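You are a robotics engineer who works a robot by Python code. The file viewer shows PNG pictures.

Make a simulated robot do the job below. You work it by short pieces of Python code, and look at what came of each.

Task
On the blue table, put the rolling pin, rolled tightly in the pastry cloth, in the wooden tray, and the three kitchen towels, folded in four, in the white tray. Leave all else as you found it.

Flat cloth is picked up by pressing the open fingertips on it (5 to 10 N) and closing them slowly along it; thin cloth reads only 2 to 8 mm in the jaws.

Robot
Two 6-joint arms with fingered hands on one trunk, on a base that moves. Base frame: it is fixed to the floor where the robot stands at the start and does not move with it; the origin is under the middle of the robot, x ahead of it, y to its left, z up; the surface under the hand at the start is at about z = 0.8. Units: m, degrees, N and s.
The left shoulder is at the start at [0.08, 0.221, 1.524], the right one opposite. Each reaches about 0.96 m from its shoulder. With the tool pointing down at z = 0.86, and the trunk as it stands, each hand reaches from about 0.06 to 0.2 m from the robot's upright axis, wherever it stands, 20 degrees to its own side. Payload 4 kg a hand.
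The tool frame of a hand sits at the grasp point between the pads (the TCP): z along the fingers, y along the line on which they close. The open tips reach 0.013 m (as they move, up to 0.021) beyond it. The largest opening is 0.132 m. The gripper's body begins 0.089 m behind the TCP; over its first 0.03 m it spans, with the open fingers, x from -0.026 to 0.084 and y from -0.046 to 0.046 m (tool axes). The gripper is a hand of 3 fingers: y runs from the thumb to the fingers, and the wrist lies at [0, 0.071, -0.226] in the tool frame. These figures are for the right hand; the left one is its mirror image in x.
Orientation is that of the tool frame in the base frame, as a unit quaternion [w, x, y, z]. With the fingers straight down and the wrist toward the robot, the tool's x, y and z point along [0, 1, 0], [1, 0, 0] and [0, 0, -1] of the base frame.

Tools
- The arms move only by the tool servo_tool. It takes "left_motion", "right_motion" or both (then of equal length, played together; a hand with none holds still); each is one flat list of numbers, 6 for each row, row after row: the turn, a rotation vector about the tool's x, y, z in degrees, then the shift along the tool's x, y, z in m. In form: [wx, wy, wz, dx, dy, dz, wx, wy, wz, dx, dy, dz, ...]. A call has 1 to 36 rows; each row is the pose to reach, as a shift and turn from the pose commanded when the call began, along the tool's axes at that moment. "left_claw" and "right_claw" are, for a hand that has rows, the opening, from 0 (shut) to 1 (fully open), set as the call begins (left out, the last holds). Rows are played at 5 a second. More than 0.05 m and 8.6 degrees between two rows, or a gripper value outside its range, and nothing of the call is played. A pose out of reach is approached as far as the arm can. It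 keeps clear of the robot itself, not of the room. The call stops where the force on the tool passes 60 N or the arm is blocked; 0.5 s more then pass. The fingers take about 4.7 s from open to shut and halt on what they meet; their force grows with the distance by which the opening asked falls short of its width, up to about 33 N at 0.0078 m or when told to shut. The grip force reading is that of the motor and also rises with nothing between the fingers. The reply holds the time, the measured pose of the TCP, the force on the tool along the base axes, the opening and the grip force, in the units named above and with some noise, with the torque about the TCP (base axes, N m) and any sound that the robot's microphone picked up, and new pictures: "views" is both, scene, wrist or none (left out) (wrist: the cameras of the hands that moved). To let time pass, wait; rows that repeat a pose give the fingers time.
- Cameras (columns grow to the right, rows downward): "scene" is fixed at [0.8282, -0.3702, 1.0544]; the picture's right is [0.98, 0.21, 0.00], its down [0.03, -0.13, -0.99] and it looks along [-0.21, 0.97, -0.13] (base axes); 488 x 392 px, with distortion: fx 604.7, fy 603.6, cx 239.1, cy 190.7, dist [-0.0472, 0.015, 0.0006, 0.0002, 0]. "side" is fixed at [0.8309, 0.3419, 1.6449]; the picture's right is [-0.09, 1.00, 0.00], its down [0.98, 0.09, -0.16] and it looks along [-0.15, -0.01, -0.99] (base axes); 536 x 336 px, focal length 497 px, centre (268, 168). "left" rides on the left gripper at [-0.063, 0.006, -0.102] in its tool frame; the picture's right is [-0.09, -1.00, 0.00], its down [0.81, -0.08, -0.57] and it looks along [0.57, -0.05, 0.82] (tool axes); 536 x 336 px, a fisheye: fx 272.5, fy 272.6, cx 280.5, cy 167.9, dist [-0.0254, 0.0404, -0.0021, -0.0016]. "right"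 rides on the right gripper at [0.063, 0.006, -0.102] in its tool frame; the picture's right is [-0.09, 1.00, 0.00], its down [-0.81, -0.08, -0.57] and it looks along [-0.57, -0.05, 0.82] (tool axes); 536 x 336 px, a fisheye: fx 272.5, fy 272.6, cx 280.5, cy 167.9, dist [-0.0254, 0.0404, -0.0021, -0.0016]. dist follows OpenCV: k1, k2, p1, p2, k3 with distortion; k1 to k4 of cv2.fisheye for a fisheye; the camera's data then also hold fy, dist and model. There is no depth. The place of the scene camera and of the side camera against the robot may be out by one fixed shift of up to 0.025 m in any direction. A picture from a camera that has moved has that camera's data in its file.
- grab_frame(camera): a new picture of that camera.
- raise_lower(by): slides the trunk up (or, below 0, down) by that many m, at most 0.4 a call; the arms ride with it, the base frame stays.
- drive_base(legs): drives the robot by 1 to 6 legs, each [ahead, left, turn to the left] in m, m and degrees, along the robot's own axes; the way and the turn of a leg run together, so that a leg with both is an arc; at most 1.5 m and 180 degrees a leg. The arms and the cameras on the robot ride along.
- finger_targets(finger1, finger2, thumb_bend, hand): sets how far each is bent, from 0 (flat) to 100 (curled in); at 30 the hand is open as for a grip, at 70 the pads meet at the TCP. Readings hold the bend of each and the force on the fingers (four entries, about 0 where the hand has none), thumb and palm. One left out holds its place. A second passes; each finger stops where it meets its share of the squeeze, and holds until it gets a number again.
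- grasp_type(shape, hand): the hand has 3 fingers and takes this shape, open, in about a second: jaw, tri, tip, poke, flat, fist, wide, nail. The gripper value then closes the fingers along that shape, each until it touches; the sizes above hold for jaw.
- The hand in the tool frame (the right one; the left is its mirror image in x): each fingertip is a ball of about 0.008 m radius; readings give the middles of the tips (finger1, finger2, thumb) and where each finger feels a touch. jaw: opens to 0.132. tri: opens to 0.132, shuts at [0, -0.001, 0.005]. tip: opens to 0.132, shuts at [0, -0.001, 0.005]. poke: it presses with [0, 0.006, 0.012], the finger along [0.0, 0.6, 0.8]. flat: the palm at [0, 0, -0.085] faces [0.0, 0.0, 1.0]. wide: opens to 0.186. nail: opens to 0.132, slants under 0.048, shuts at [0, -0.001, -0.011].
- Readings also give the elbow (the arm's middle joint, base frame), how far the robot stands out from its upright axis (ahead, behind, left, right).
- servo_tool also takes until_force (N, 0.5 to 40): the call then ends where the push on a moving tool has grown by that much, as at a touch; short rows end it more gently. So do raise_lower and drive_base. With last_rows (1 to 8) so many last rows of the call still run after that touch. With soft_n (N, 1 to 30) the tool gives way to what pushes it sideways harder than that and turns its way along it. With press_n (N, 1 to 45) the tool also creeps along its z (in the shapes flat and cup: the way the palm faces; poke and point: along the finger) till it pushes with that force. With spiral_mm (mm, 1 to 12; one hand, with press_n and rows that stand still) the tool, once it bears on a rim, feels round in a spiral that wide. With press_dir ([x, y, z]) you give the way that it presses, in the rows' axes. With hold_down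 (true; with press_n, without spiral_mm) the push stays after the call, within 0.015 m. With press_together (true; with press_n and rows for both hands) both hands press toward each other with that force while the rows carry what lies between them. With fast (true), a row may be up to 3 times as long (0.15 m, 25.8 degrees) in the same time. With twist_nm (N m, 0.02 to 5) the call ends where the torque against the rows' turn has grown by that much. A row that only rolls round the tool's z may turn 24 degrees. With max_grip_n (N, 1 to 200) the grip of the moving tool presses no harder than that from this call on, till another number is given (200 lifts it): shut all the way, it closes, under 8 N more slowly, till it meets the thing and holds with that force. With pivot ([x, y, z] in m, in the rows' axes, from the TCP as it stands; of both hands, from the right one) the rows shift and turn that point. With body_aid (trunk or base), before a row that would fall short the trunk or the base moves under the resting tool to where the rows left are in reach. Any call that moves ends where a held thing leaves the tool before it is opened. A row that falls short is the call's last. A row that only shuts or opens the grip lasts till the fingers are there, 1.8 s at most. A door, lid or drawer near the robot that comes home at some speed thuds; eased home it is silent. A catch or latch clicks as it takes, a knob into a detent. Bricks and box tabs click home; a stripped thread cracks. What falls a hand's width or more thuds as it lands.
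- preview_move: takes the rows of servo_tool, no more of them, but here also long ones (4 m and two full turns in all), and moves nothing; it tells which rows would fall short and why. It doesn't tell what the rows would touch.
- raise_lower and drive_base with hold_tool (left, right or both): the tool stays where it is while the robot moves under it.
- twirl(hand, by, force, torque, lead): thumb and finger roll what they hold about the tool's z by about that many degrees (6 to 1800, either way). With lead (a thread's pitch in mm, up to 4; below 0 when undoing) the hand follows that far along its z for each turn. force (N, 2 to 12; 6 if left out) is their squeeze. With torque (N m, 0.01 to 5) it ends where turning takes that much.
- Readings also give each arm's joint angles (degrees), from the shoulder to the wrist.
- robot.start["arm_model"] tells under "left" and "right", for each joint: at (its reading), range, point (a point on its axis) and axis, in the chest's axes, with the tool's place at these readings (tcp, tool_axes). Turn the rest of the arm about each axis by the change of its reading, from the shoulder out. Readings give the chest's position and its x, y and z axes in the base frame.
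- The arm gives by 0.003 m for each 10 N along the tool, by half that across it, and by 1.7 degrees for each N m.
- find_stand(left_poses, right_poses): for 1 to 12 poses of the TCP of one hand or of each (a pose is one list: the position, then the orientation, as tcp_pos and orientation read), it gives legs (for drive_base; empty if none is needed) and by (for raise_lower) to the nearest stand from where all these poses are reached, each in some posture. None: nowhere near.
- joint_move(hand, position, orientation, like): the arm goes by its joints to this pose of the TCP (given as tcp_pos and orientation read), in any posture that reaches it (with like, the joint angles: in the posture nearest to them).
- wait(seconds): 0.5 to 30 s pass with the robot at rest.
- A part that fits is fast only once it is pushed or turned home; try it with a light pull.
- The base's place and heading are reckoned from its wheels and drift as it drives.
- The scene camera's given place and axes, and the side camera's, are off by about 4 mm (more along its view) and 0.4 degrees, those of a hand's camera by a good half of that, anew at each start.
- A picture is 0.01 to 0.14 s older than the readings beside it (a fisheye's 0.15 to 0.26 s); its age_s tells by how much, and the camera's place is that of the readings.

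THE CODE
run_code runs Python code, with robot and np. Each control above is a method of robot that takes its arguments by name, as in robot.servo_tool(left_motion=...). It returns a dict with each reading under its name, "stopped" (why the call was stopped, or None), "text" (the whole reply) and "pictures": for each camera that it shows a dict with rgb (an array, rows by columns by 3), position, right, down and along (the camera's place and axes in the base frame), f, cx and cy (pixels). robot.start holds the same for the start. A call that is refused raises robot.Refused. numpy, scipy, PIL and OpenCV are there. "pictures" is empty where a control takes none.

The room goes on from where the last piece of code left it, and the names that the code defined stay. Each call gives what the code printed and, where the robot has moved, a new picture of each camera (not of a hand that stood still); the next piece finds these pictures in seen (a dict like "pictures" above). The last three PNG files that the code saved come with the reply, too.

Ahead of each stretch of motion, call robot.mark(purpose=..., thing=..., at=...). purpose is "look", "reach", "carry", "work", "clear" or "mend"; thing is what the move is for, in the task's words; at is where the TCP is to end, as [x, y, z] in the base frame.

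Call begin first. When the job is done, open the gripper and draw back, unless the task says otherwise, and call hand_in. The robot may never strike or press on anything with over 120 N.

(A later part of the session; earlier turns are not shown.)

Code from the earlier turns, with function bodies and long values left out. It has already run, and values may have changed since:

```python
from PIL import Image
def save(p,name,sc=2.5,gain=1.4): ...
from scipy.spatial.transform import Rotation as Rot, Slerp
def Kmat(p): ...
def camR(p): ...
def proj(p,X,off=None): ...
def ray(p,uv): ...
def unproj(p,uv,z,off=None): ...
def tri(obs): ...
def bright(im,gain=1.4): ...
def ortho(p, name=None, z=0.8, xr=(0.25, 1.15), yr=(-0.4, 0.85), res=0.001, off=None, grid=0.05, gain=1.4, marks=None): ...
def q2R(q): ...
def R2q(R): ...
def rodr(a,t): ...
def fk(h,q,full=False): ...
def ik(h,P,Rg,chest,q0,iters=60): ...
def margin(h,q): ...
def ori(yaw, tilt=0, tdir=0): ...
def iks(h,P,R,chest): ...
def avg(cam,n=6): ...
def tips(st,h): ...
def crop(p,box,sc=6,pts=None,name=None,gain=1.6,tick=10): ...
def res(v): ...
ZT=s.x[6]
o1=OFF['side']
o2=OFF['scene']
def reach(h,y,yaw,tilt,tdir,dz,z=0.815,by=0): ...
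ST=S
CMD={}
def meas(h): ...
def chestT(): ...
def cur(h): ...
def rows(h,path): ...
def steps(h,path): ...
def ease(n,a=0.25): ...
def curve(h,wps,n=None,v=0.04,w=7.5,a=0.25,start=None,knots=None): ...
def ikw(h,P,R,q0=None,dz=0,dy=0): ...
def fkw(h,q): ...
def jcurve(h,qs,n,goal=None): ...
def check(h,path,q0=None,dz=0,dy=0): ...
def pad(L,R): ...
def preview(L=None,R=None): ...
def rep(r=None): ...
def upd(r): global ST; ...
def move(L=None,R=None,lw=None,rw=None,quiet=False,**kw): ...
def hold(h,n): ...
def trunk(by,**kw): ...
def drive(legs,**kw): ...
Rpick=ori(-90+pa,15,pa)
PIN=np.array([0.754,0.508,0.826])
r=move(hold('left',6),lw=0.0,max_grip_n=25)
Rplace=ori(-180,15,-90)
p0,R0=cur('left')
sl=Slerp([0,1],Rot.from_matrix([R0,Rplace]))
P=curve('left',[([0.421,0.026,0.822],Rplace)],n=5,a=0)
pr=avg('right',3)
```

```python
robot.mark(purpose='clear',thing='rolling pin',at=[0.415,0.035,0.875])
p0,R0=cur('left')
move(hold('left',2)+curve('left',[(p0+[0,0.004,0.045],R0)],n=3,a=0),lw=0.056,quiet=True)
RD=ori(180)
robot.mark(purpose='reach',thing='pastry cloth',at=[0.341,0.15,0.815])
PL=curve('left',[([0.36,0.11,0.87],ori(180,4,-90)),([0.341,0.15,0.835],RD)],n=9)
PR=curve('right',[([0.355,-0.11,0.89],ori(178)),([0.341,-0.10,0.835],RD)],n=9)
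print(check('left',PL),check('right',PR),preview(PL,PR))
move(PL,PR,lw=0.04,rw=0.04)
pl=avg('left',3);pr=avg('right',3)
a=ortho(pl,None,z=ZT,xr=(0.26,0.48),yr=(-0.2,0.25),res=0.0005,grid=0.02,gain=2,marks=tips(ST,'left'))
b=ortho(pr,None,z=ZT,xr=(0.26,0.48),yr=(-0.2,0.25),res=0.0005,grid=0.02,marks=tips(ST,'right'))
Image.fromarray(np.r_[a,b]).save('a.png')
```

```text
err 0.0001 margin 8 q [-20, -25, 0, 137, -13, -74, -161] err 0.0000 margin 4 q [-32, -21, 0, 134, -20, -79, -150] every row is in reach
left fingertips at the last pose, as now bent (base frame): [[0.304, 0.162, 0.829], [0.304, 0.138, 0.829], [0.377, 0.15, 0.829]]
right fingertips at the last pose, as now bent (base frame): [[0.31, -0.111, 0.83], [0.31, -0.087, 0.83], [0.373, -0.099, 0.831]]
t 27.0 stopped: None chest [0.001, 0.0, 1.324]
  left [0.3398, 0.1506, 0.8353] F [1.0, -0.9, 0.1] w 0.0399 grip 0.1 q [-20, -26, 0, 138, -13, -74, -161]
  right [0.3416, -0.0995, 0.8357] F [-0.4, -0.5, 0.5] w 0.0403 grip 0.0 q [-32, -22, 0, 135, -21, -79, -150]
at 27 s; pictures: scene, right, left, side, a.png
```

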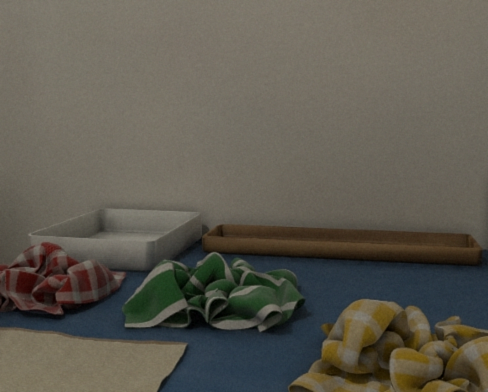

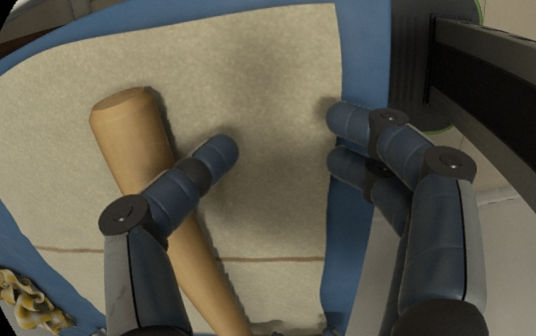

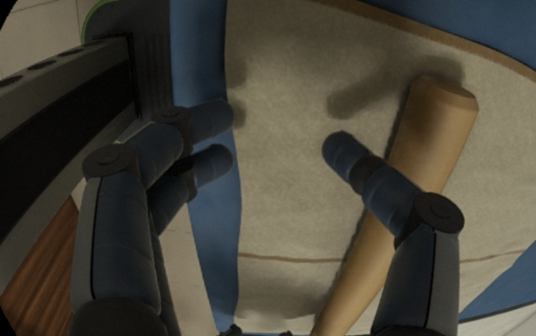

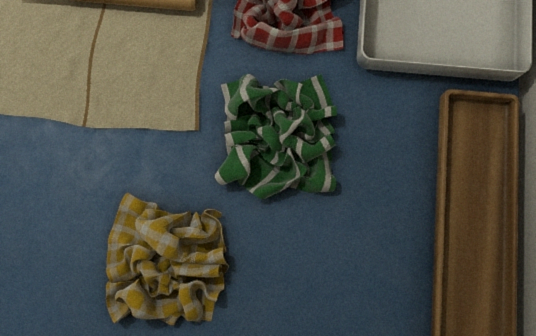

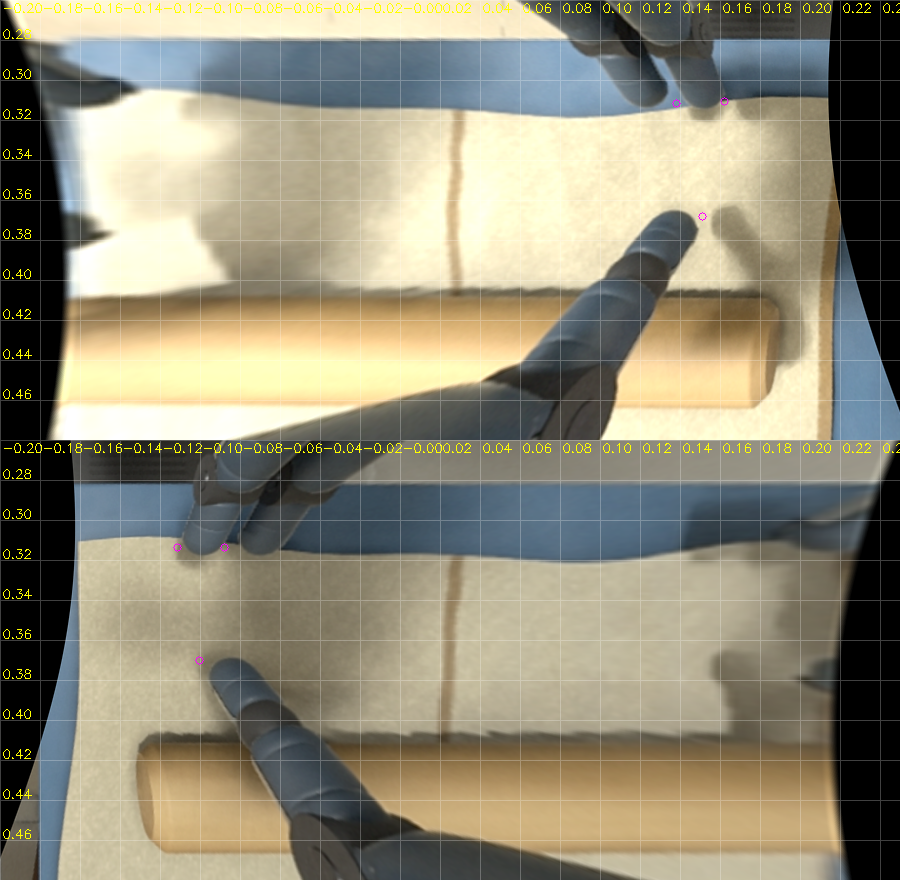

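```python
PL=curve('left',[([0.346,0.15,0.822],RD),([0.346,0.15,0.808],RD)],n=6,a=0)
PR=curve('right',[([0.346,-0.10,0.822],RD),([0.346,-0.10,0.808],RD)],n=6,a=0)
r=move(PL,PR,until_force=4)
print(r['left_finger forces'],r['right_finger forces'],r['left_fingertips'],r['right_fingertips'])
```

```text
t 28.8 stopped: stopped in row 6 (right hand): the force on the tool changed by as much as was asked; the commanded pose now lies on the row's line, as far along as the tool got chest [0.001, 0.0, 1.324]
  left [0.3452, 0.1505, 0.8146] F [0.7, -0.6, 0.4] w 0.0403 grip 0.1 q [-20, -26, 0, 134, -13, -71, -160]
  right [0.3467, -0.0992, 0.8151] F [0.3, -0.5, 3.2] w 0.0401 grip 0.0 q [-32, -22, 0, 132, -21, -75, -149]
[0.0, 0.0, 0.0, 0.0, 0.1, 0.0] [0.0, 0.1, 0.0, 0.0, 0.1, 0.1] [[-0.0118, 0.0289, 0.005], [0.0124, 0.028, 0.0052], [-0.0007, -0.0287, 0.0042]] [[0.012, 0.0278, 0.0053], [-0.0118, 0.028, 0.0046], [0.0007, -0.0287, 0.0042]]
at 29 s; pictures: scene, right, left, side
```

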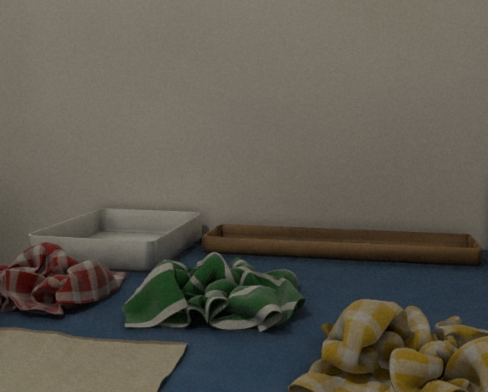

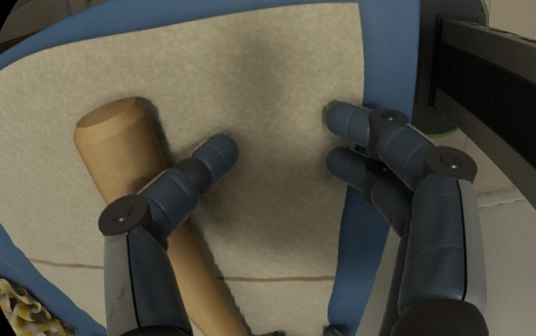

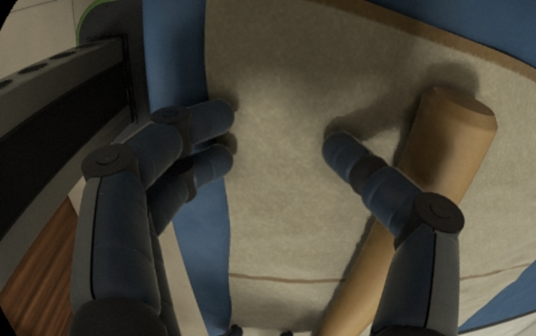

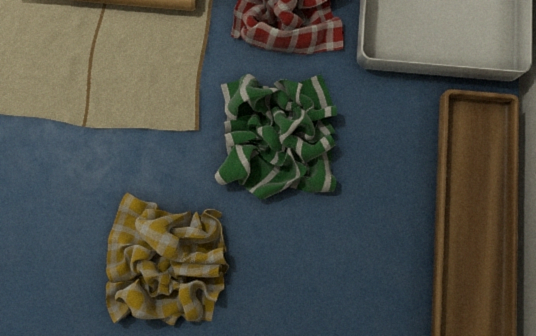

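```python
robot.mark(purpose='work',thing='pastry cloth',at=[0.362,0.15,0.813])
RP=ori(180,1,180)
r=move([(cur('left')[0],RP)]*3,[(cur('right')[0],RP)]*3,press_n=7)
print(r['left_finger forces'],r['right_finger forces'])
def sweep(h,d,n=7,m=2):
    p,R=cur(h); d=np.array(d,float); return [(p+d*min(1,(i+1)/n),R) for i in range(n+m)]
r=move(sweep('left',[0.016,0,0]),sweep('right',[0.016,0,0]),lw=0,rw=0,press_n=7,max_grip_n=200)
print(r['left_finger forces'],r['right_finger forces'],r['left_fingertips'],r['right_fingertips'])
```

```text
t 29.7 stopped: None chest [0.0, 0.0, 1.324]
  left [0.3458, 0.1504, 0.8142] F [0.8, -0.6, 5.1] w 0.0407 grip 0.1 q [-20, -26, 0, 134, -13, -71, -160]
  right [0.3469, -0.0991, 0.8149] F [-0.2, -0.3, 6.0] w 0.0403 grip 0.1 q [-32, -22, 0, 131, -20, -76, -150]
[0.0, 0.0, 0.1, 0.0, 3.8, 0.0] [0.1, 0.0, 0.0, 0.1, 0.2, 0.0]
t 32.2 stopped: None chest [0.0, 0.0, 1.324]
  left [0.3629, 0.1499, 0.8152] F [3.1, -2.6, 9.7] w 0.0 grip 32.9 q [-18, -23, 0, 132, -12, -72, -162]
  right [0.3629, -0.0982, 0.815] F [0.1, 1.6, 6.1] w 0.0 grip 32.9 q [-30, -19, 0, 130, -19, -76, -152]
[0.1, 0.0, 0.1, 0.1, 5.5, 0.1] [0.0, 0.0, 0.0, 0.1, 0.1, 0.0] [[-0.0122, 0.0034, 0.0057], [0.0123, 0.0038, 0.0061], [-0.0004, -0.0084, 0.0056]] [[0.0112, 0.0025, 0.0052], [-0.0121, 0.0024, 0.005], [0.0001, -0.0101, 0.0044]]
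at 32 s; pictures: scene, right, left, side
```

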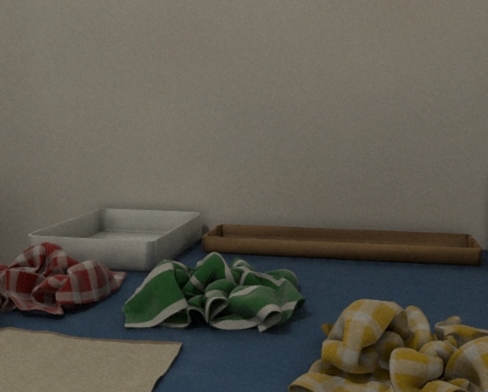

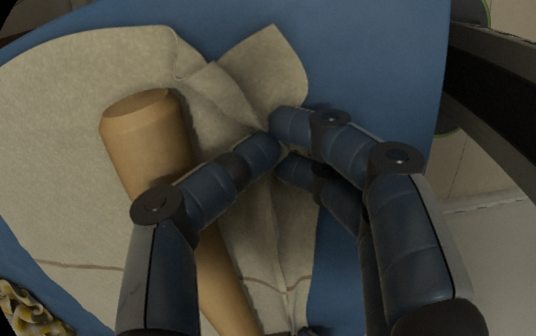

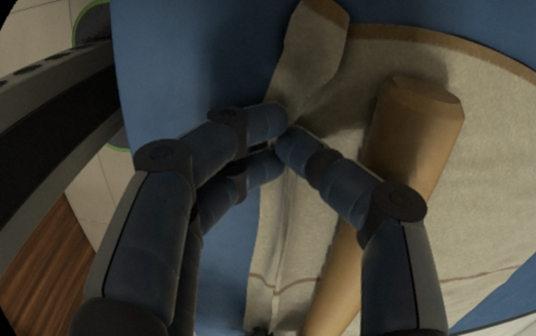

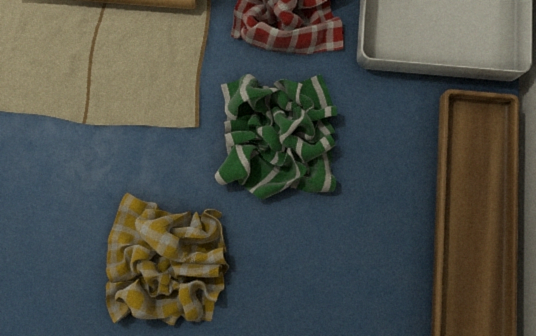

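```python
robot.mark(purpose='work',thing='pastry cloth',at=[0.45,0.152,0.862])
def arc(y): return [([0.368,y,0.835],ori(180,2,180)),([0.392,y,0.859],ori(180,6,180)),([0.425,y,0.865],ori(180,11,180)),([0.452,y,0.862],ori(180,15,180))]
PL=curve('left',arc(0.152),n=12);PR=curve('right',arc(-0.101),n=12)
print(check('left',PL),check('right',PR))
move(PL,PR)
pl=avg('left',3);pr=avg('right',3)
save(pl,'a.png',2,2);save(pr,'b.png',2,1.6)
```

```text
err 0.0001 margin 1 q [-10, 3, 0, 118, -4, -97, -171] err 0.0001 margin 8 q [-18, 5, 0, 115, -8, -97, -164]
t 36.0 stopped: None chest [0.003, 0.0, 1.324]
  left [0.4512, 0.1513, 0.8564] F [0.1, -5.7, -0.2] w 0.0 grip 33.0 q [-11, 3, 0, 118, -4, -97, -170]
  right [0.4518, -0.1006, 0.8589] F [-0.3, 4.4, 0.0] w 0.0 grip 33.0 q [-18, 4, 0, 116, -7, -97, -164]
at 36 s; pictures: scene, right, left, side, a.png, b.png
```

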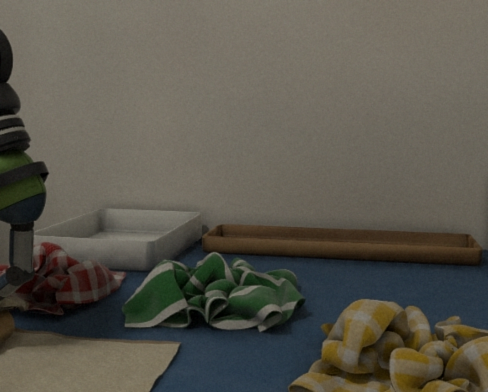

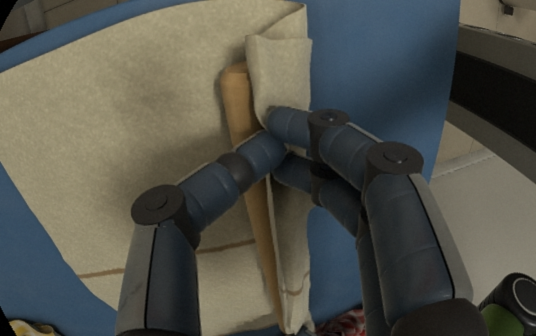

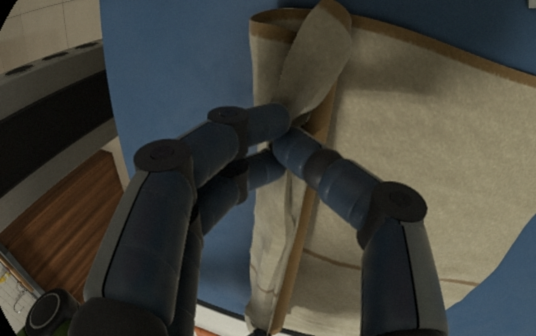

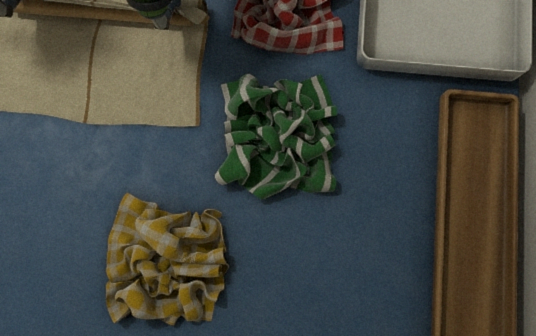

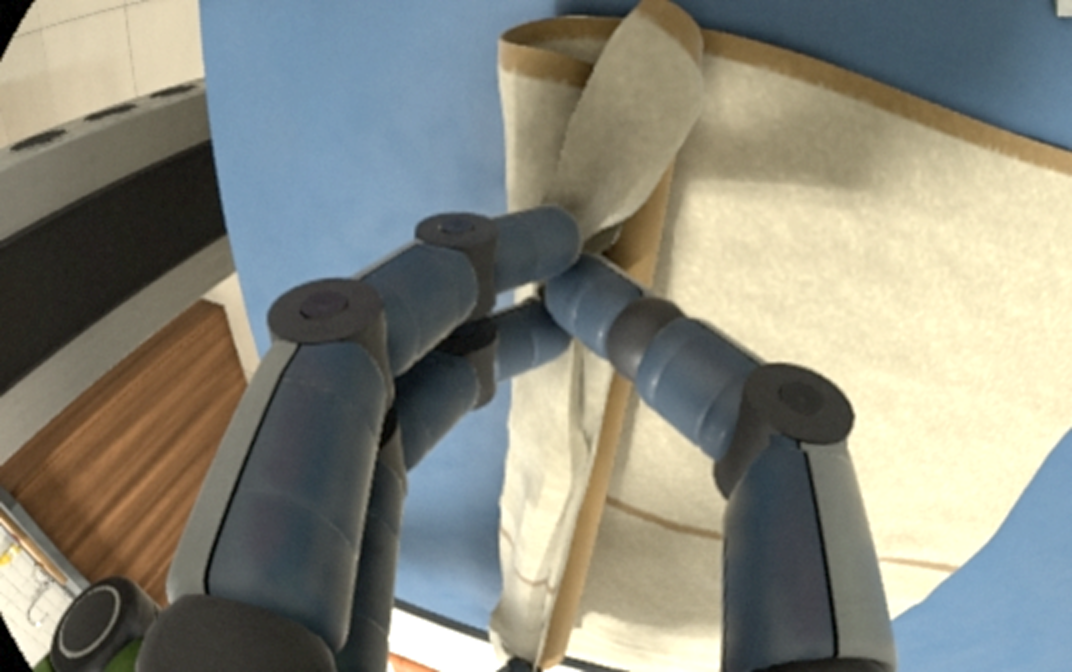

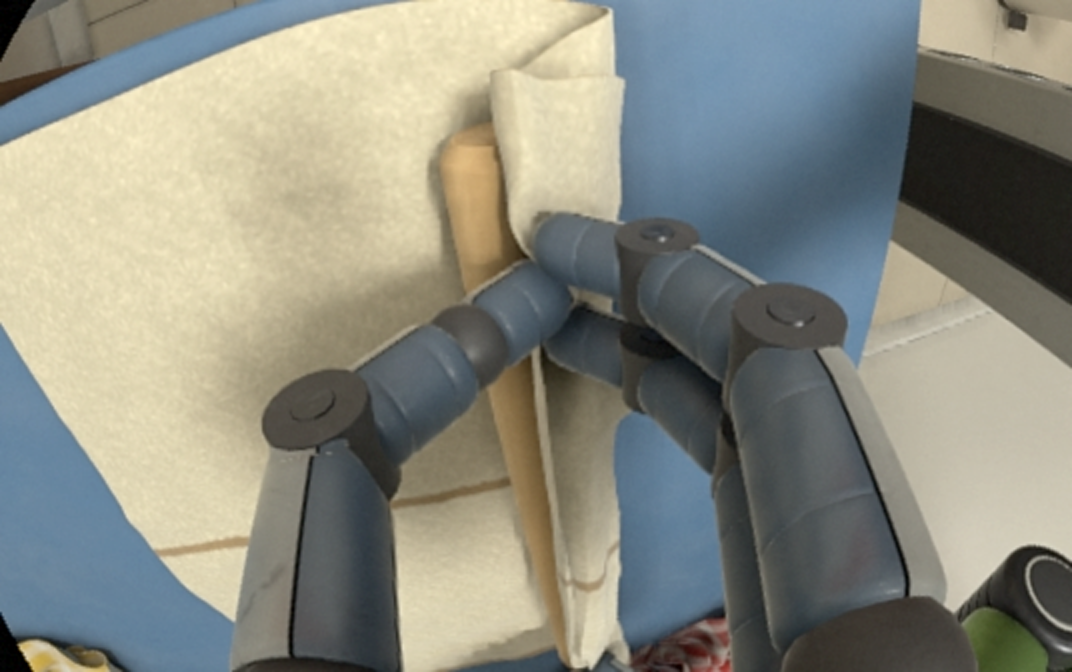

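```python
ps=avg('side',4)
a=ortho(pl,None,z=ZT+.02,xr=(0.36,0.56),yr=(-0.2,0.25),res=0.0005,grid=0.02,gain=1.7,marks=tips(ST,'left'))
b=ortho(pr,None,z=ZT+.02,xr=(0.36,0.56),yr=(-0.2,0.25),res=0.0005,grid=0.02,marks=tips(ST,'right'))
c=ortho(ps,None,z=ZT+.02,xr=(0.40,0.56),yr=(-0.2,0.25),res=0.0005,grid=0.02,off=o1)
Image.fromarray(np.r_[a,b,c]).save('a.png')
print(ST['left_orientation'],R2q(PL[-1][1]),ST['right_orientation'],ST['left_wrist_torque'],ST['left_fingertips'],ST['right_fingertips'])
```

```text
[-0.098, -0.7, 0.701, 0.094] [np.float64(0.09229595564125727), np.float64(0.701057384649978), np.float64(-0.701057384649978), np.float64(-0.09229595564125727)] [0.094, 0.703, -0.698, -0.095] [0.1, 0.03, -0.06] [[-0.0121, 0.0035, 0.0048], [0.0119, 0.0027, 0.0052], [0.0002, -0.0056, 0.0045]] [[0.0117, 0.0018, 0.0048], [-0.0124, 0.0014, 0.0037], [0.0007, -0.008, 0.0033]]
at 36 s; pictures: a.png
```

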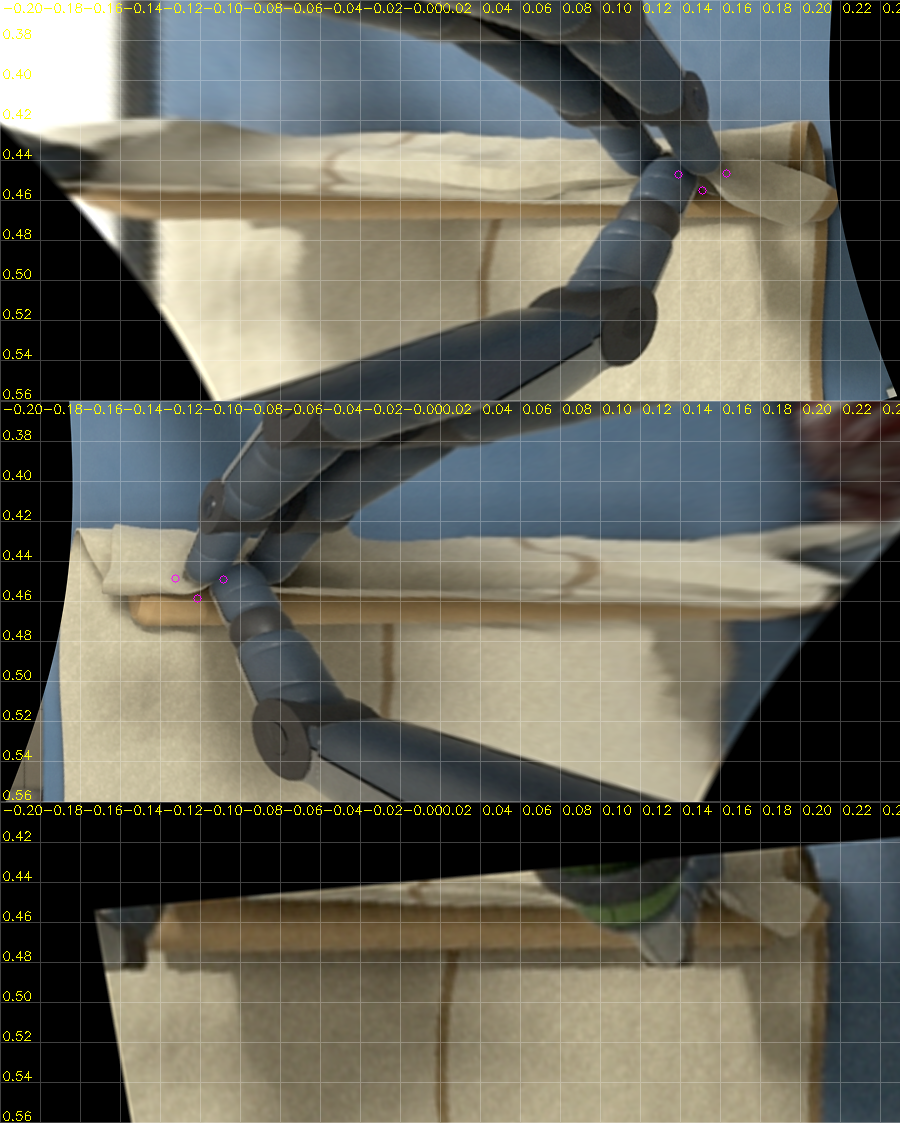

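```python
PL=curve('left',[([0.468,0.150,0.860],ori(183,15,180)),([0.484,0.149,0.854],ori(186,15,180))],n=5)
PR=curve('right',[([0.468,-0.100,0.860],ori(180,15,180)),([0.484,-0.099,0.854],ori(180,15,180))],n=5)
print(check('left',PL),check('right',PR))
move(PL,PR)
PL=curve('left',[([0.495,0.149,0.853],ori(187,15,180)),([0.515,0.148,0.856],ori(188,13,180)),([0.53,0.14,0.885],ori(188,8,180))],n=9,knots=[0,.4,.7,1],a=0)
PR=curve('right',[([0.495,-0.099,0.853],ori(180,15,180)),([0.515,-0.098,0.856],ori(180,13,180)),([0.53,-0.09,0.885],ori(180,8,180))],n=9,knots=[0,.4,.7,1],a=0)
print(check('left',PL),check('right',PR))
move(PL,PR,lw=0.06,rw=0.06)
pl=avg('left',3);pr=avg('right',3)
save(pl,'a.png',2,1.8);save(pr,'b.png',2,1.5)
```

```text
err 0.0000 margin 2 q [-11, 8, 0, 111, -8, -95, -166] err 0.0001 margin 7 q [-17, 9, 0, 110, -7, -95, -165]
t 37.5 stopped: None chest [0.003, 0.0, 1.324]
  left [0.4833, 0.1494, 0.8489] F [0.9, -2.9, 2.3] w 0.0 grip 32.7 q [-11, 7, 0, 111, -8, -95, -166]
  right [0.4841, -0.0992, 0.8505] F [0.5, 2.5, 0.3] w 0.0 grip 32.8 q [-17, 8, 0, 110, -7, -95, -165]
err 0.0001 margin 6 q [-12, 12, 0, 111, -11, -92, -164] err 0.0001 margin 7 q [-18, 13, 0, 109, -9, -91, -165]
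t 39.8 stopped: None chest [0.003, 0.0, 1.324]
  left [0.5295, 0.1412, 0.8786] F [0.5, -0.8, -0.2] w 0.06 grip 0.2 q [-12, 11, 0, 111, -12, -92, -163]
  right [0.5308, -0.0906, 0.8815] F [0.0, -0.6, 0.6] w 0.0597 grip 0.1 q [-18, 13, 0, 109, -9, -91, -165]
at 40 s; pictures: scene, right, left, side, a.png, b.png
```

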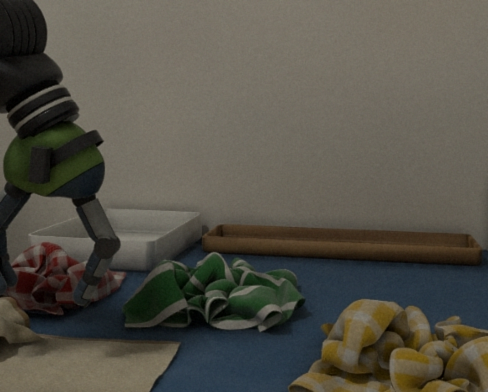

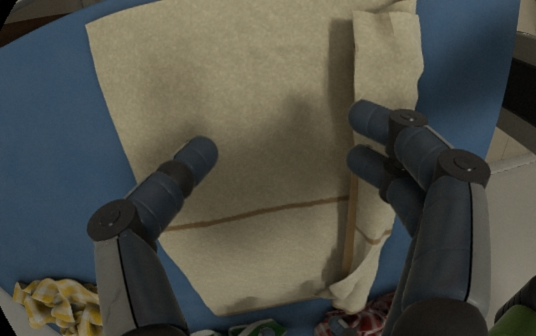

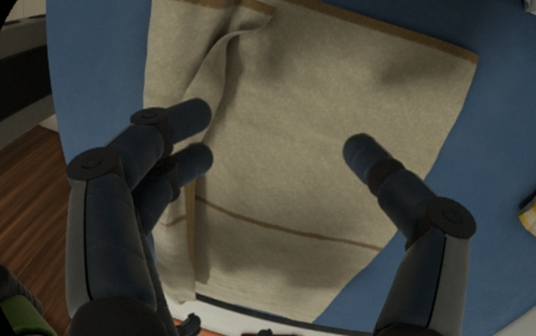

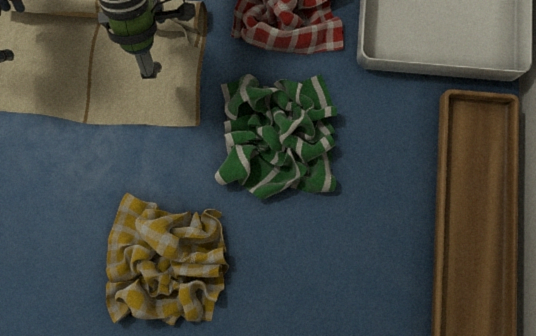

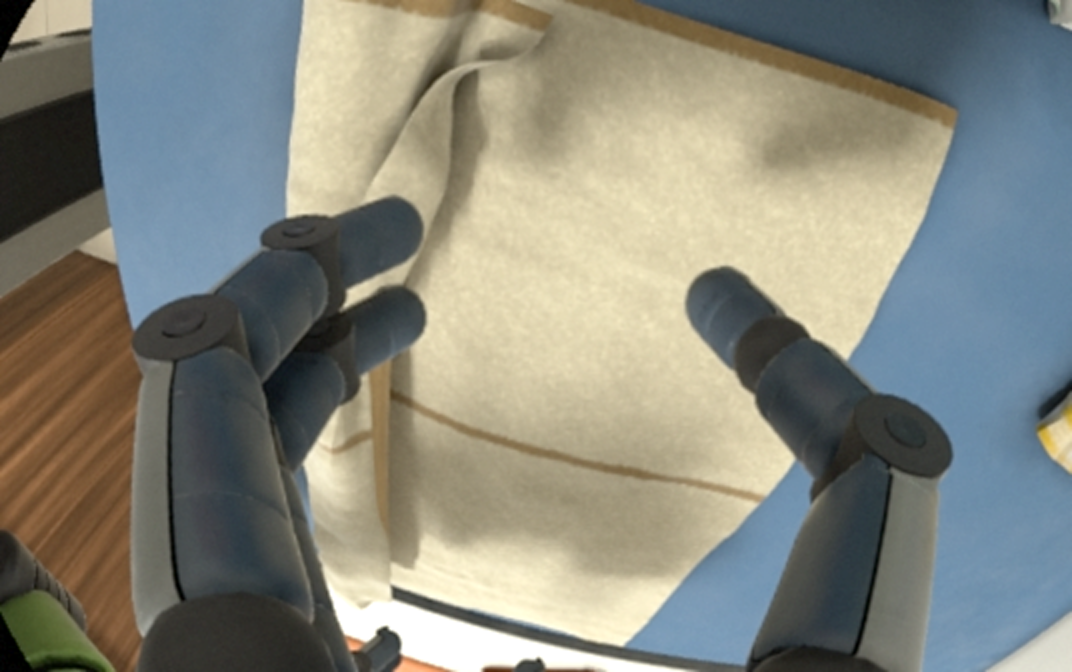

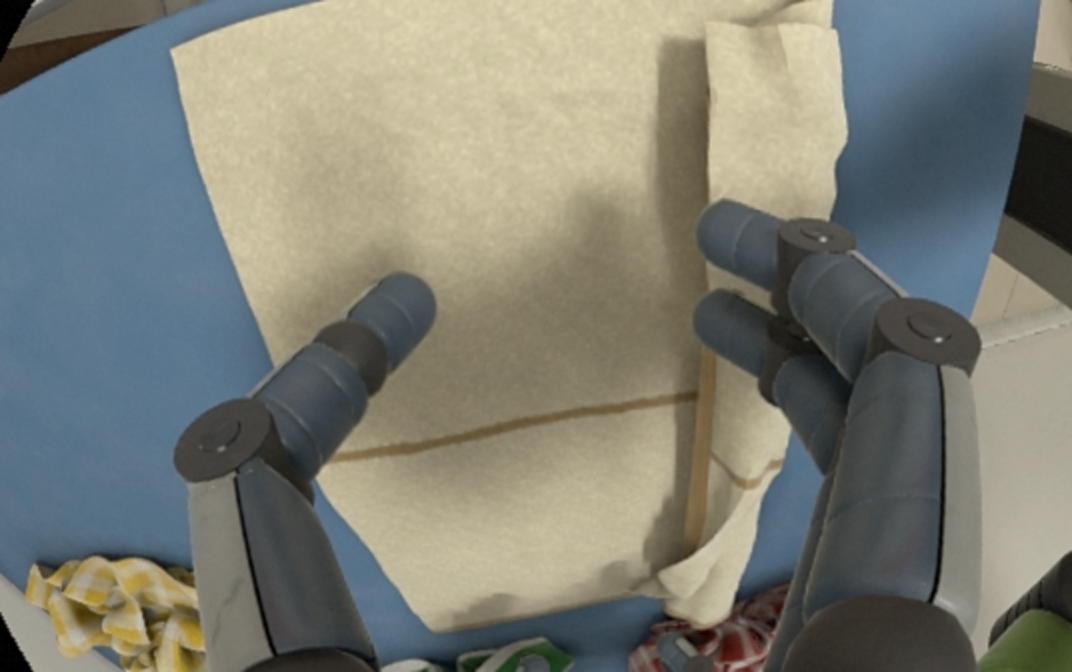

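```python
CMD.clear()
ps=avg('side',6);pc=avg('scene',6)
a=ortho(pl,None,z=ZT+.035,xr=(0.38,0.56),yr=(-0.22,0.27),res=0.0005,grid=0.02,gain=1.5,marks=tips(ST,'left'))
b=ortho(pr,None,z=ZT+.035,xr=(0.38,0.56),yr=(-0.22,0.27),res=0.0005,grid=0.02,gain=1.3,marks=tips(ST,'right'))
c=ortho(ps,None,z=ZT+.035,xr=(0.40,0.56),yr=(-0.22,0.27),res=0.0005,grid=0.02,off=o1)
Image.fromarray(np.r_[a,b,c]).save('a.png')
crop(pc,(0,110,200,392),4,proj(pc,tips(ST,'left'),o2),'b.png',2.2)
crop(pr,(300,0,470,336),3,None,'c.png',1.3)
```

```text
at 40 s; pictures: a.png, b.png, c.png
```

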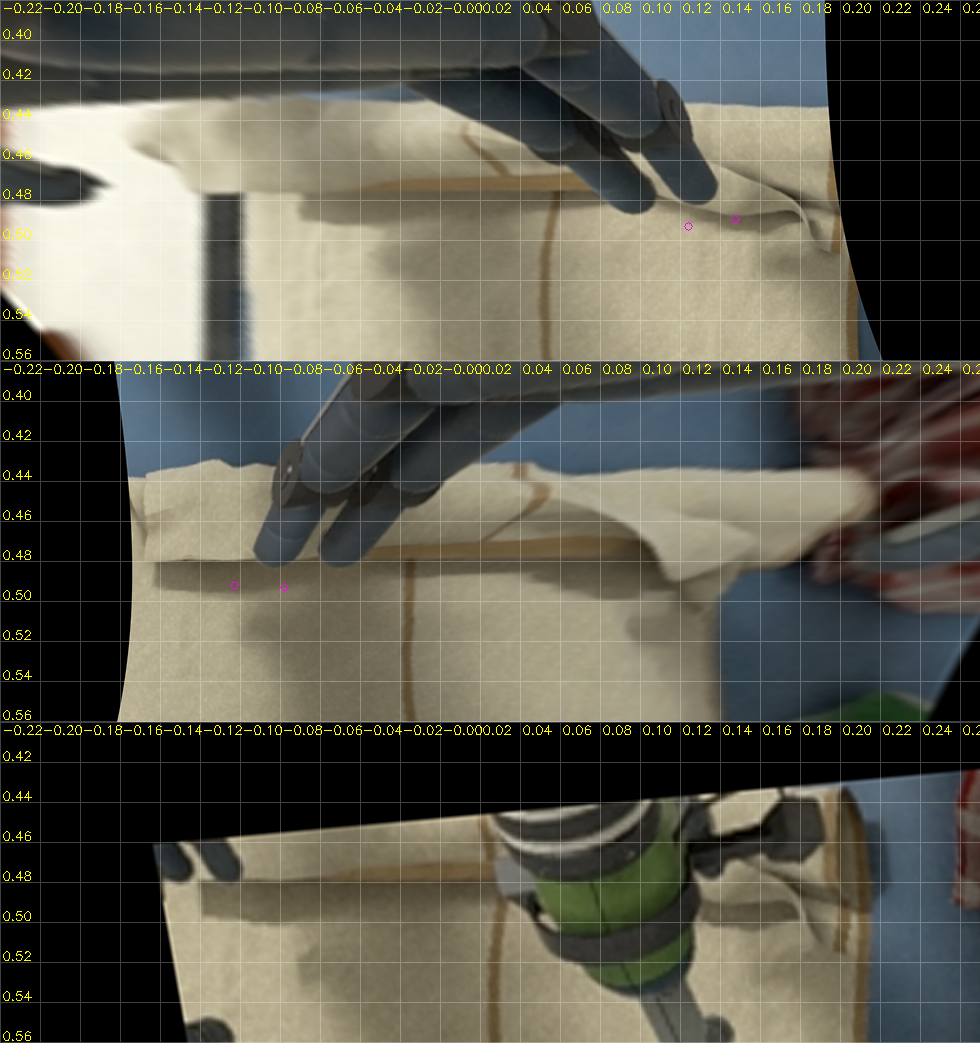

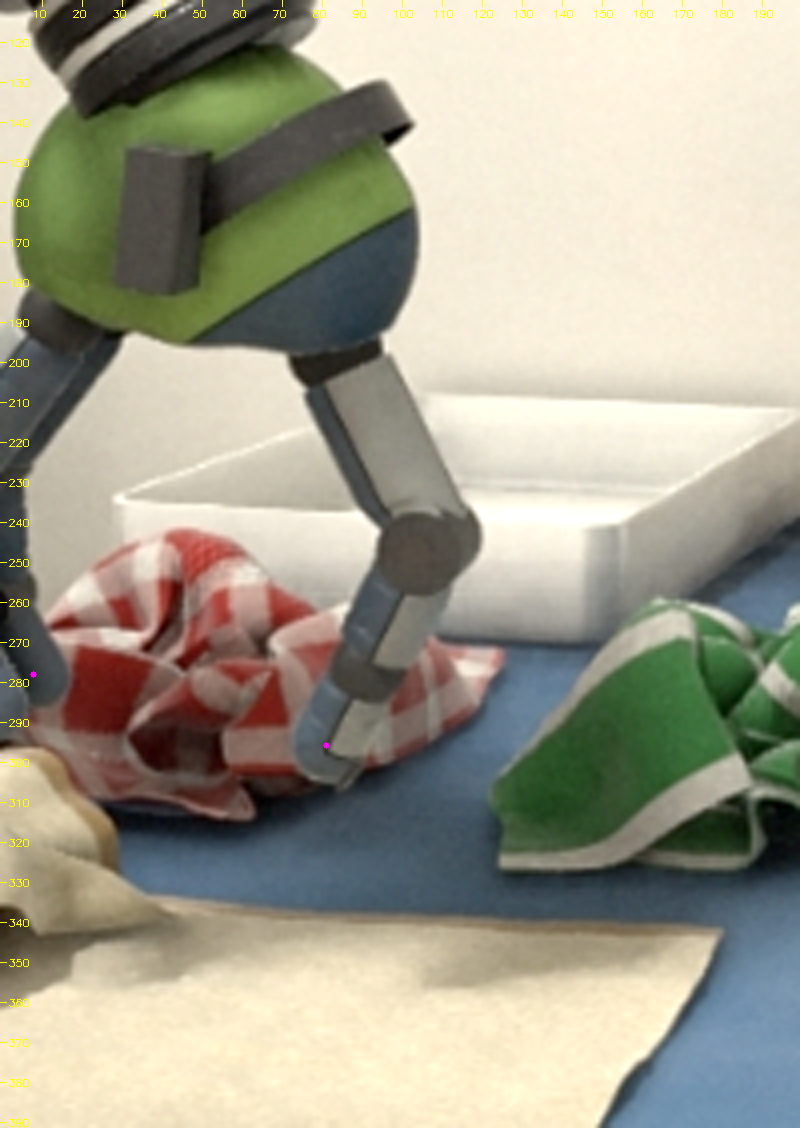

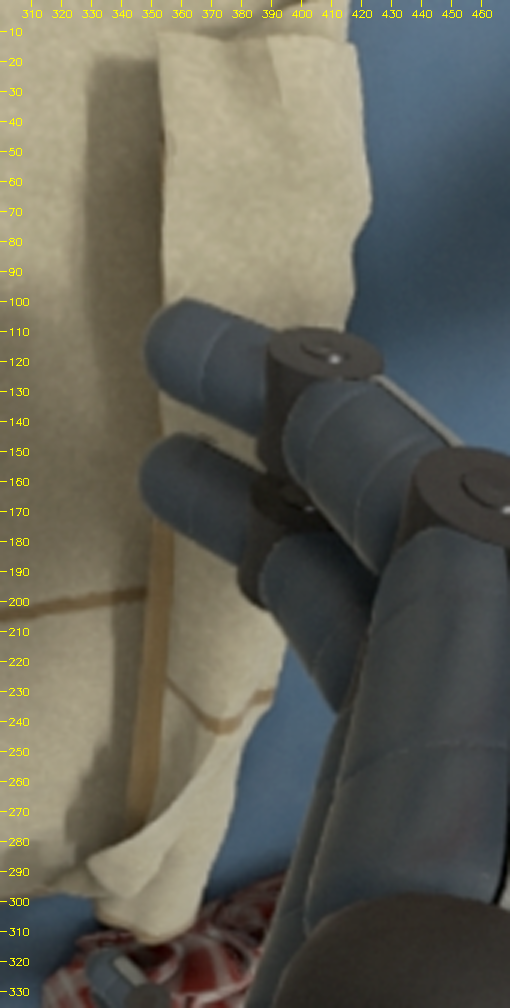

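```python
crop(pl,(140,170,230,320),6,None,'a.png',1.5)
print(tri([(pr,(390,231)),(pl,(164,225))]),tri([(pr,(372,242)),(pl,(172,222))]),tri([(pr,(357,227)),(pl,(185,217))]),tri([(pr,(348,198)),(pl,(197,198))]))
def tipTCP(tip,R,w): return np.array(tip)-R@np.array([0,w/2+0.008,0.005])
def scoop(h,y,yaw,xc,zc=0.8225):
    R=ori(yaw); W=[]
    for ph,rad in ((-95,0.033),(-70,0.032),(-45,0.0325),(-20,0.034),(5,0.035),(30,0.035),(55,0.038),(70,0.05)):
        W.append((tipTCP([xc+rad*np.sin(np.radians(ph)),y,zc+rad*np.cos(np.radians(ph))],R,0.06),R))
    return W
WL=scoop('left',0.075,180,0.450);WR=scoop('right',-0.085,180,0.450)
PL=curve('left',[(WL[0][0]+[0.02,0.01,0.055],RD),(WL[0][0]+[-0.008,0,0.025],RD),WL[0]],n=8)
PR=curve('right',[(WR[0][0]+[0.02,0,0.055],RD),(WR[0][0]+[-0.008,0,0.025],RD),WR[0]],n=8)
print(check('left',PL+WL),check('right',PR+WR)); print(preview(PL+WL,PR+WR))
```

```text
(array([0.44608688, 0.02180788, 0.8479098 ]), [np.float64(0.005080068266404764), np.float64(0.005080068266404928)]) (array([0.45823995, 0.03290722, 0.84836972]), [np.float64(0.0017256831221227247), np.float64(0.0017256831221227084)]) (array([0.46561685, 0.02742948, 0.83303933]), [np.float64(0.0002630439084977845), np.float64(0.0002630439084978035)]) (array([0.46382911, 0.02109951, 0.80022996]), [np.float64(1.5348163547703554e-05), np.float64(1.5348163547737666e-05)])
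err 0.0000 margin 9 q [-21, 8, 0, 108, -13, -78, -161] err 0.0000 margin 7 q [-20, 7, 0, 108, -13, -78, -162]
every row is in reach
left fingertips at the last pose, as now bent (base frame): [[0.497, 0.087, 0.839], [0.497, 0.063, 0.839], [0.574, 0.075, 0.84]]
right fingertips at the last pose, as now bent (base frame): [[0.496, -0.097, 0.838], [0.496, -0.073, 0.839], [0.573, -0.085, 0.84]]
at 40 s; pictures: scene, side, a.png
```

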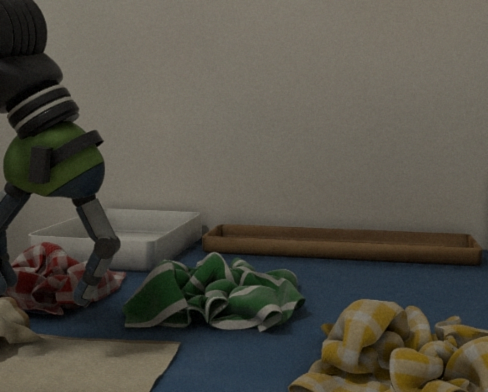

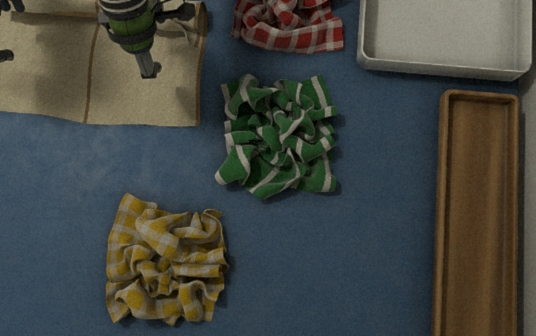

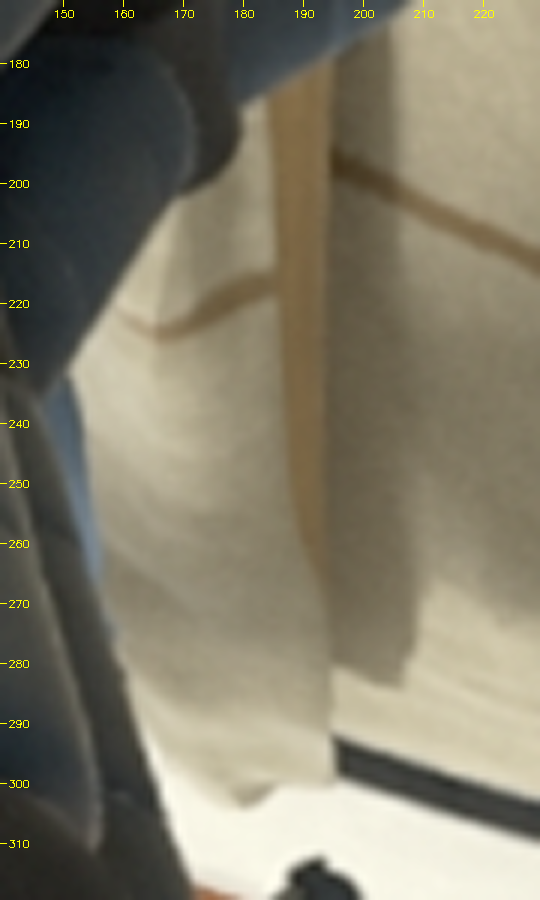

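```python
robot.mark(purpose='mend',thing='pastry cloth',at=WL[-1][0].tolist())
SL=curve('left',WL[1:],n=11,a=0,start=WL[0]);SR=curve('right',WR[1:],n=11,a=0,start=WR[0])
move(PL+SL,PR+SR)
pl=avg('left',3);pr=avg('right',3)
save(pl,'a.png',2,1.6);save(pr,'b.png',2,1.4)
```

```text
t 44.2 stopped: None chest [0.003, -0.0, 1.324]
  left [0.5348, 0.0751, 0.845] F [0.7, -0.6, 0.1] w 0.0599 grip 0.0 q [-21, 7, 0, 109, -14, -78, -161]
  right [0.5347, -0.0856, 0.8444] F [0.2, -0.6, 0.3] w 0.0597 grip 0.1 q [-20, 7, 0, 109, -13, -78, -162]
at 44 s; pictures: scene, right, left, side, a.png, b.png
```

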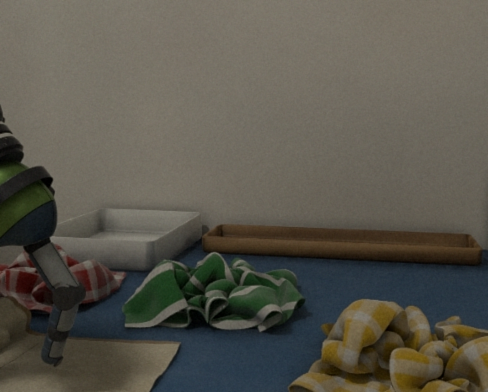

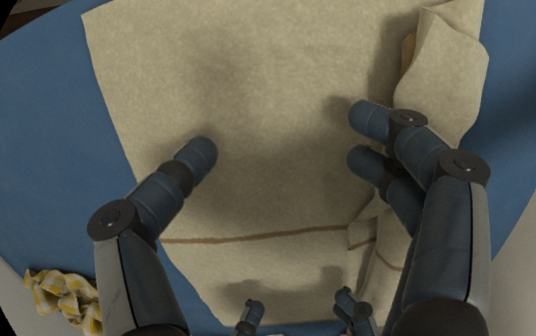

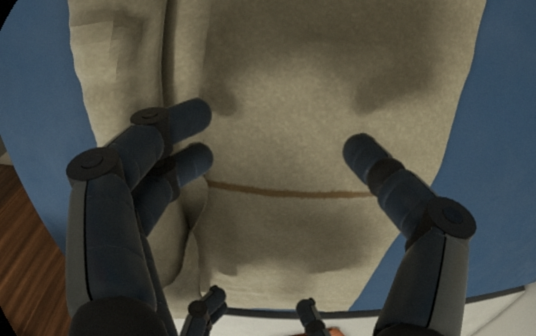

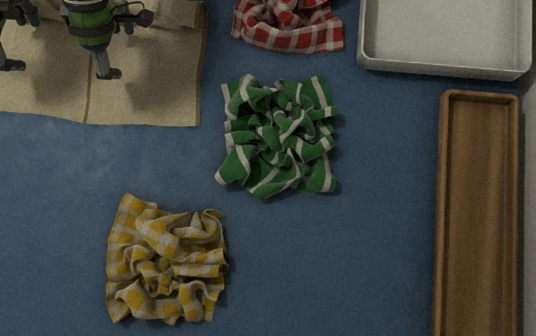

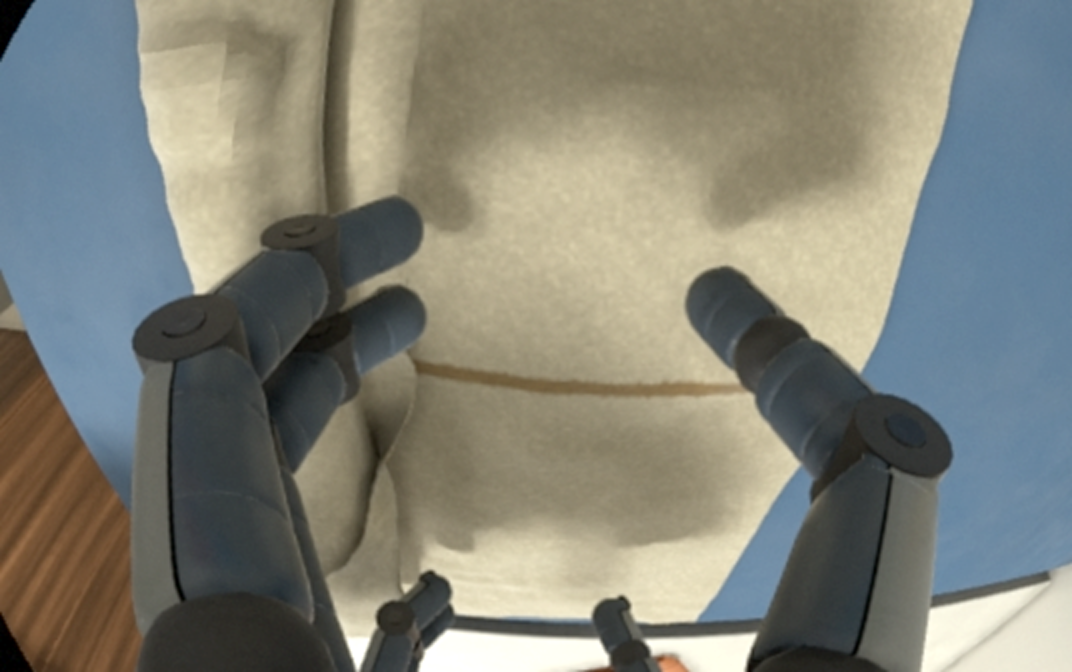

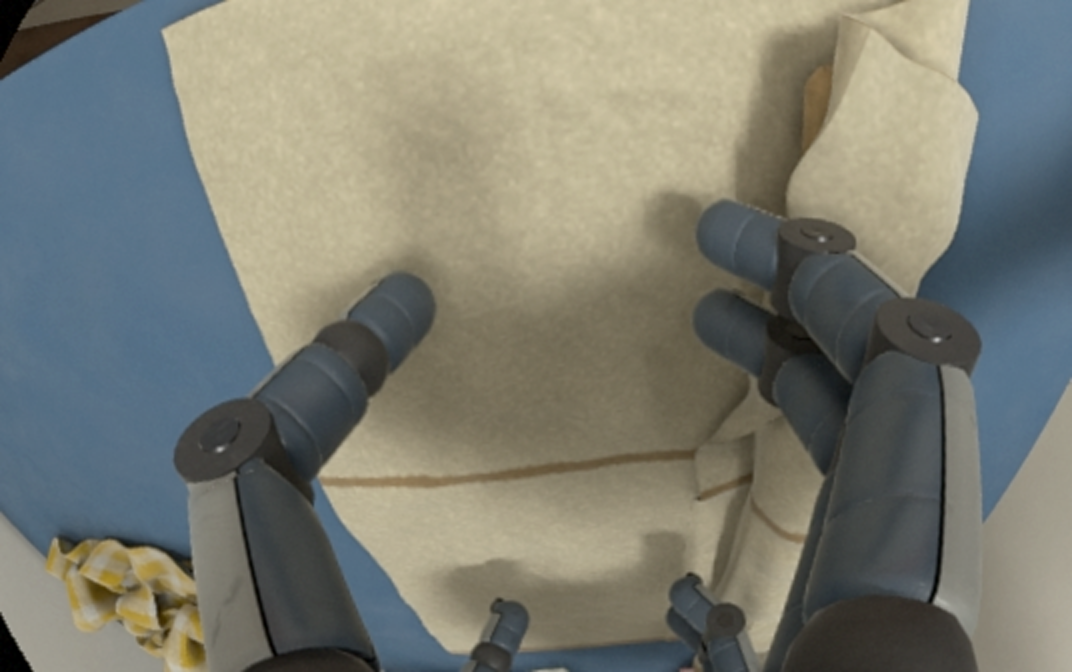

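```python
ps=avg('side',6)
a=ortho(pl,None,z=ZT+.02,xr=(0.38,0.56),yr=(-0.22,0.27),res=0.0005,grid=0.02,gain=1.5,marks=tips(ST,'left'))
b=ortho(pr,None,z=ZT+.04,xr=(0.38,0.56),yr=(-0.22,0.27),res=0.0005,grid=0.02,gain=1.3,marks=tips(ST,'right'))
c=ortho(ps,None,z=ZT+.005,xr=(0.40,0.56),yr=(-0.22,0.27),res=0.0005,grid=0.02,off=o1)
Image.fromarray(np.r_[a,b,c]).save('a.png')
crop(pl,(140,170,240,330),6,None,'b.png',1.5)
crop(pr,(330,0,500,336),3,None,'c.png',1.3)
```

```text
at 44 s; pictures: a.png, b.png, c.png
```

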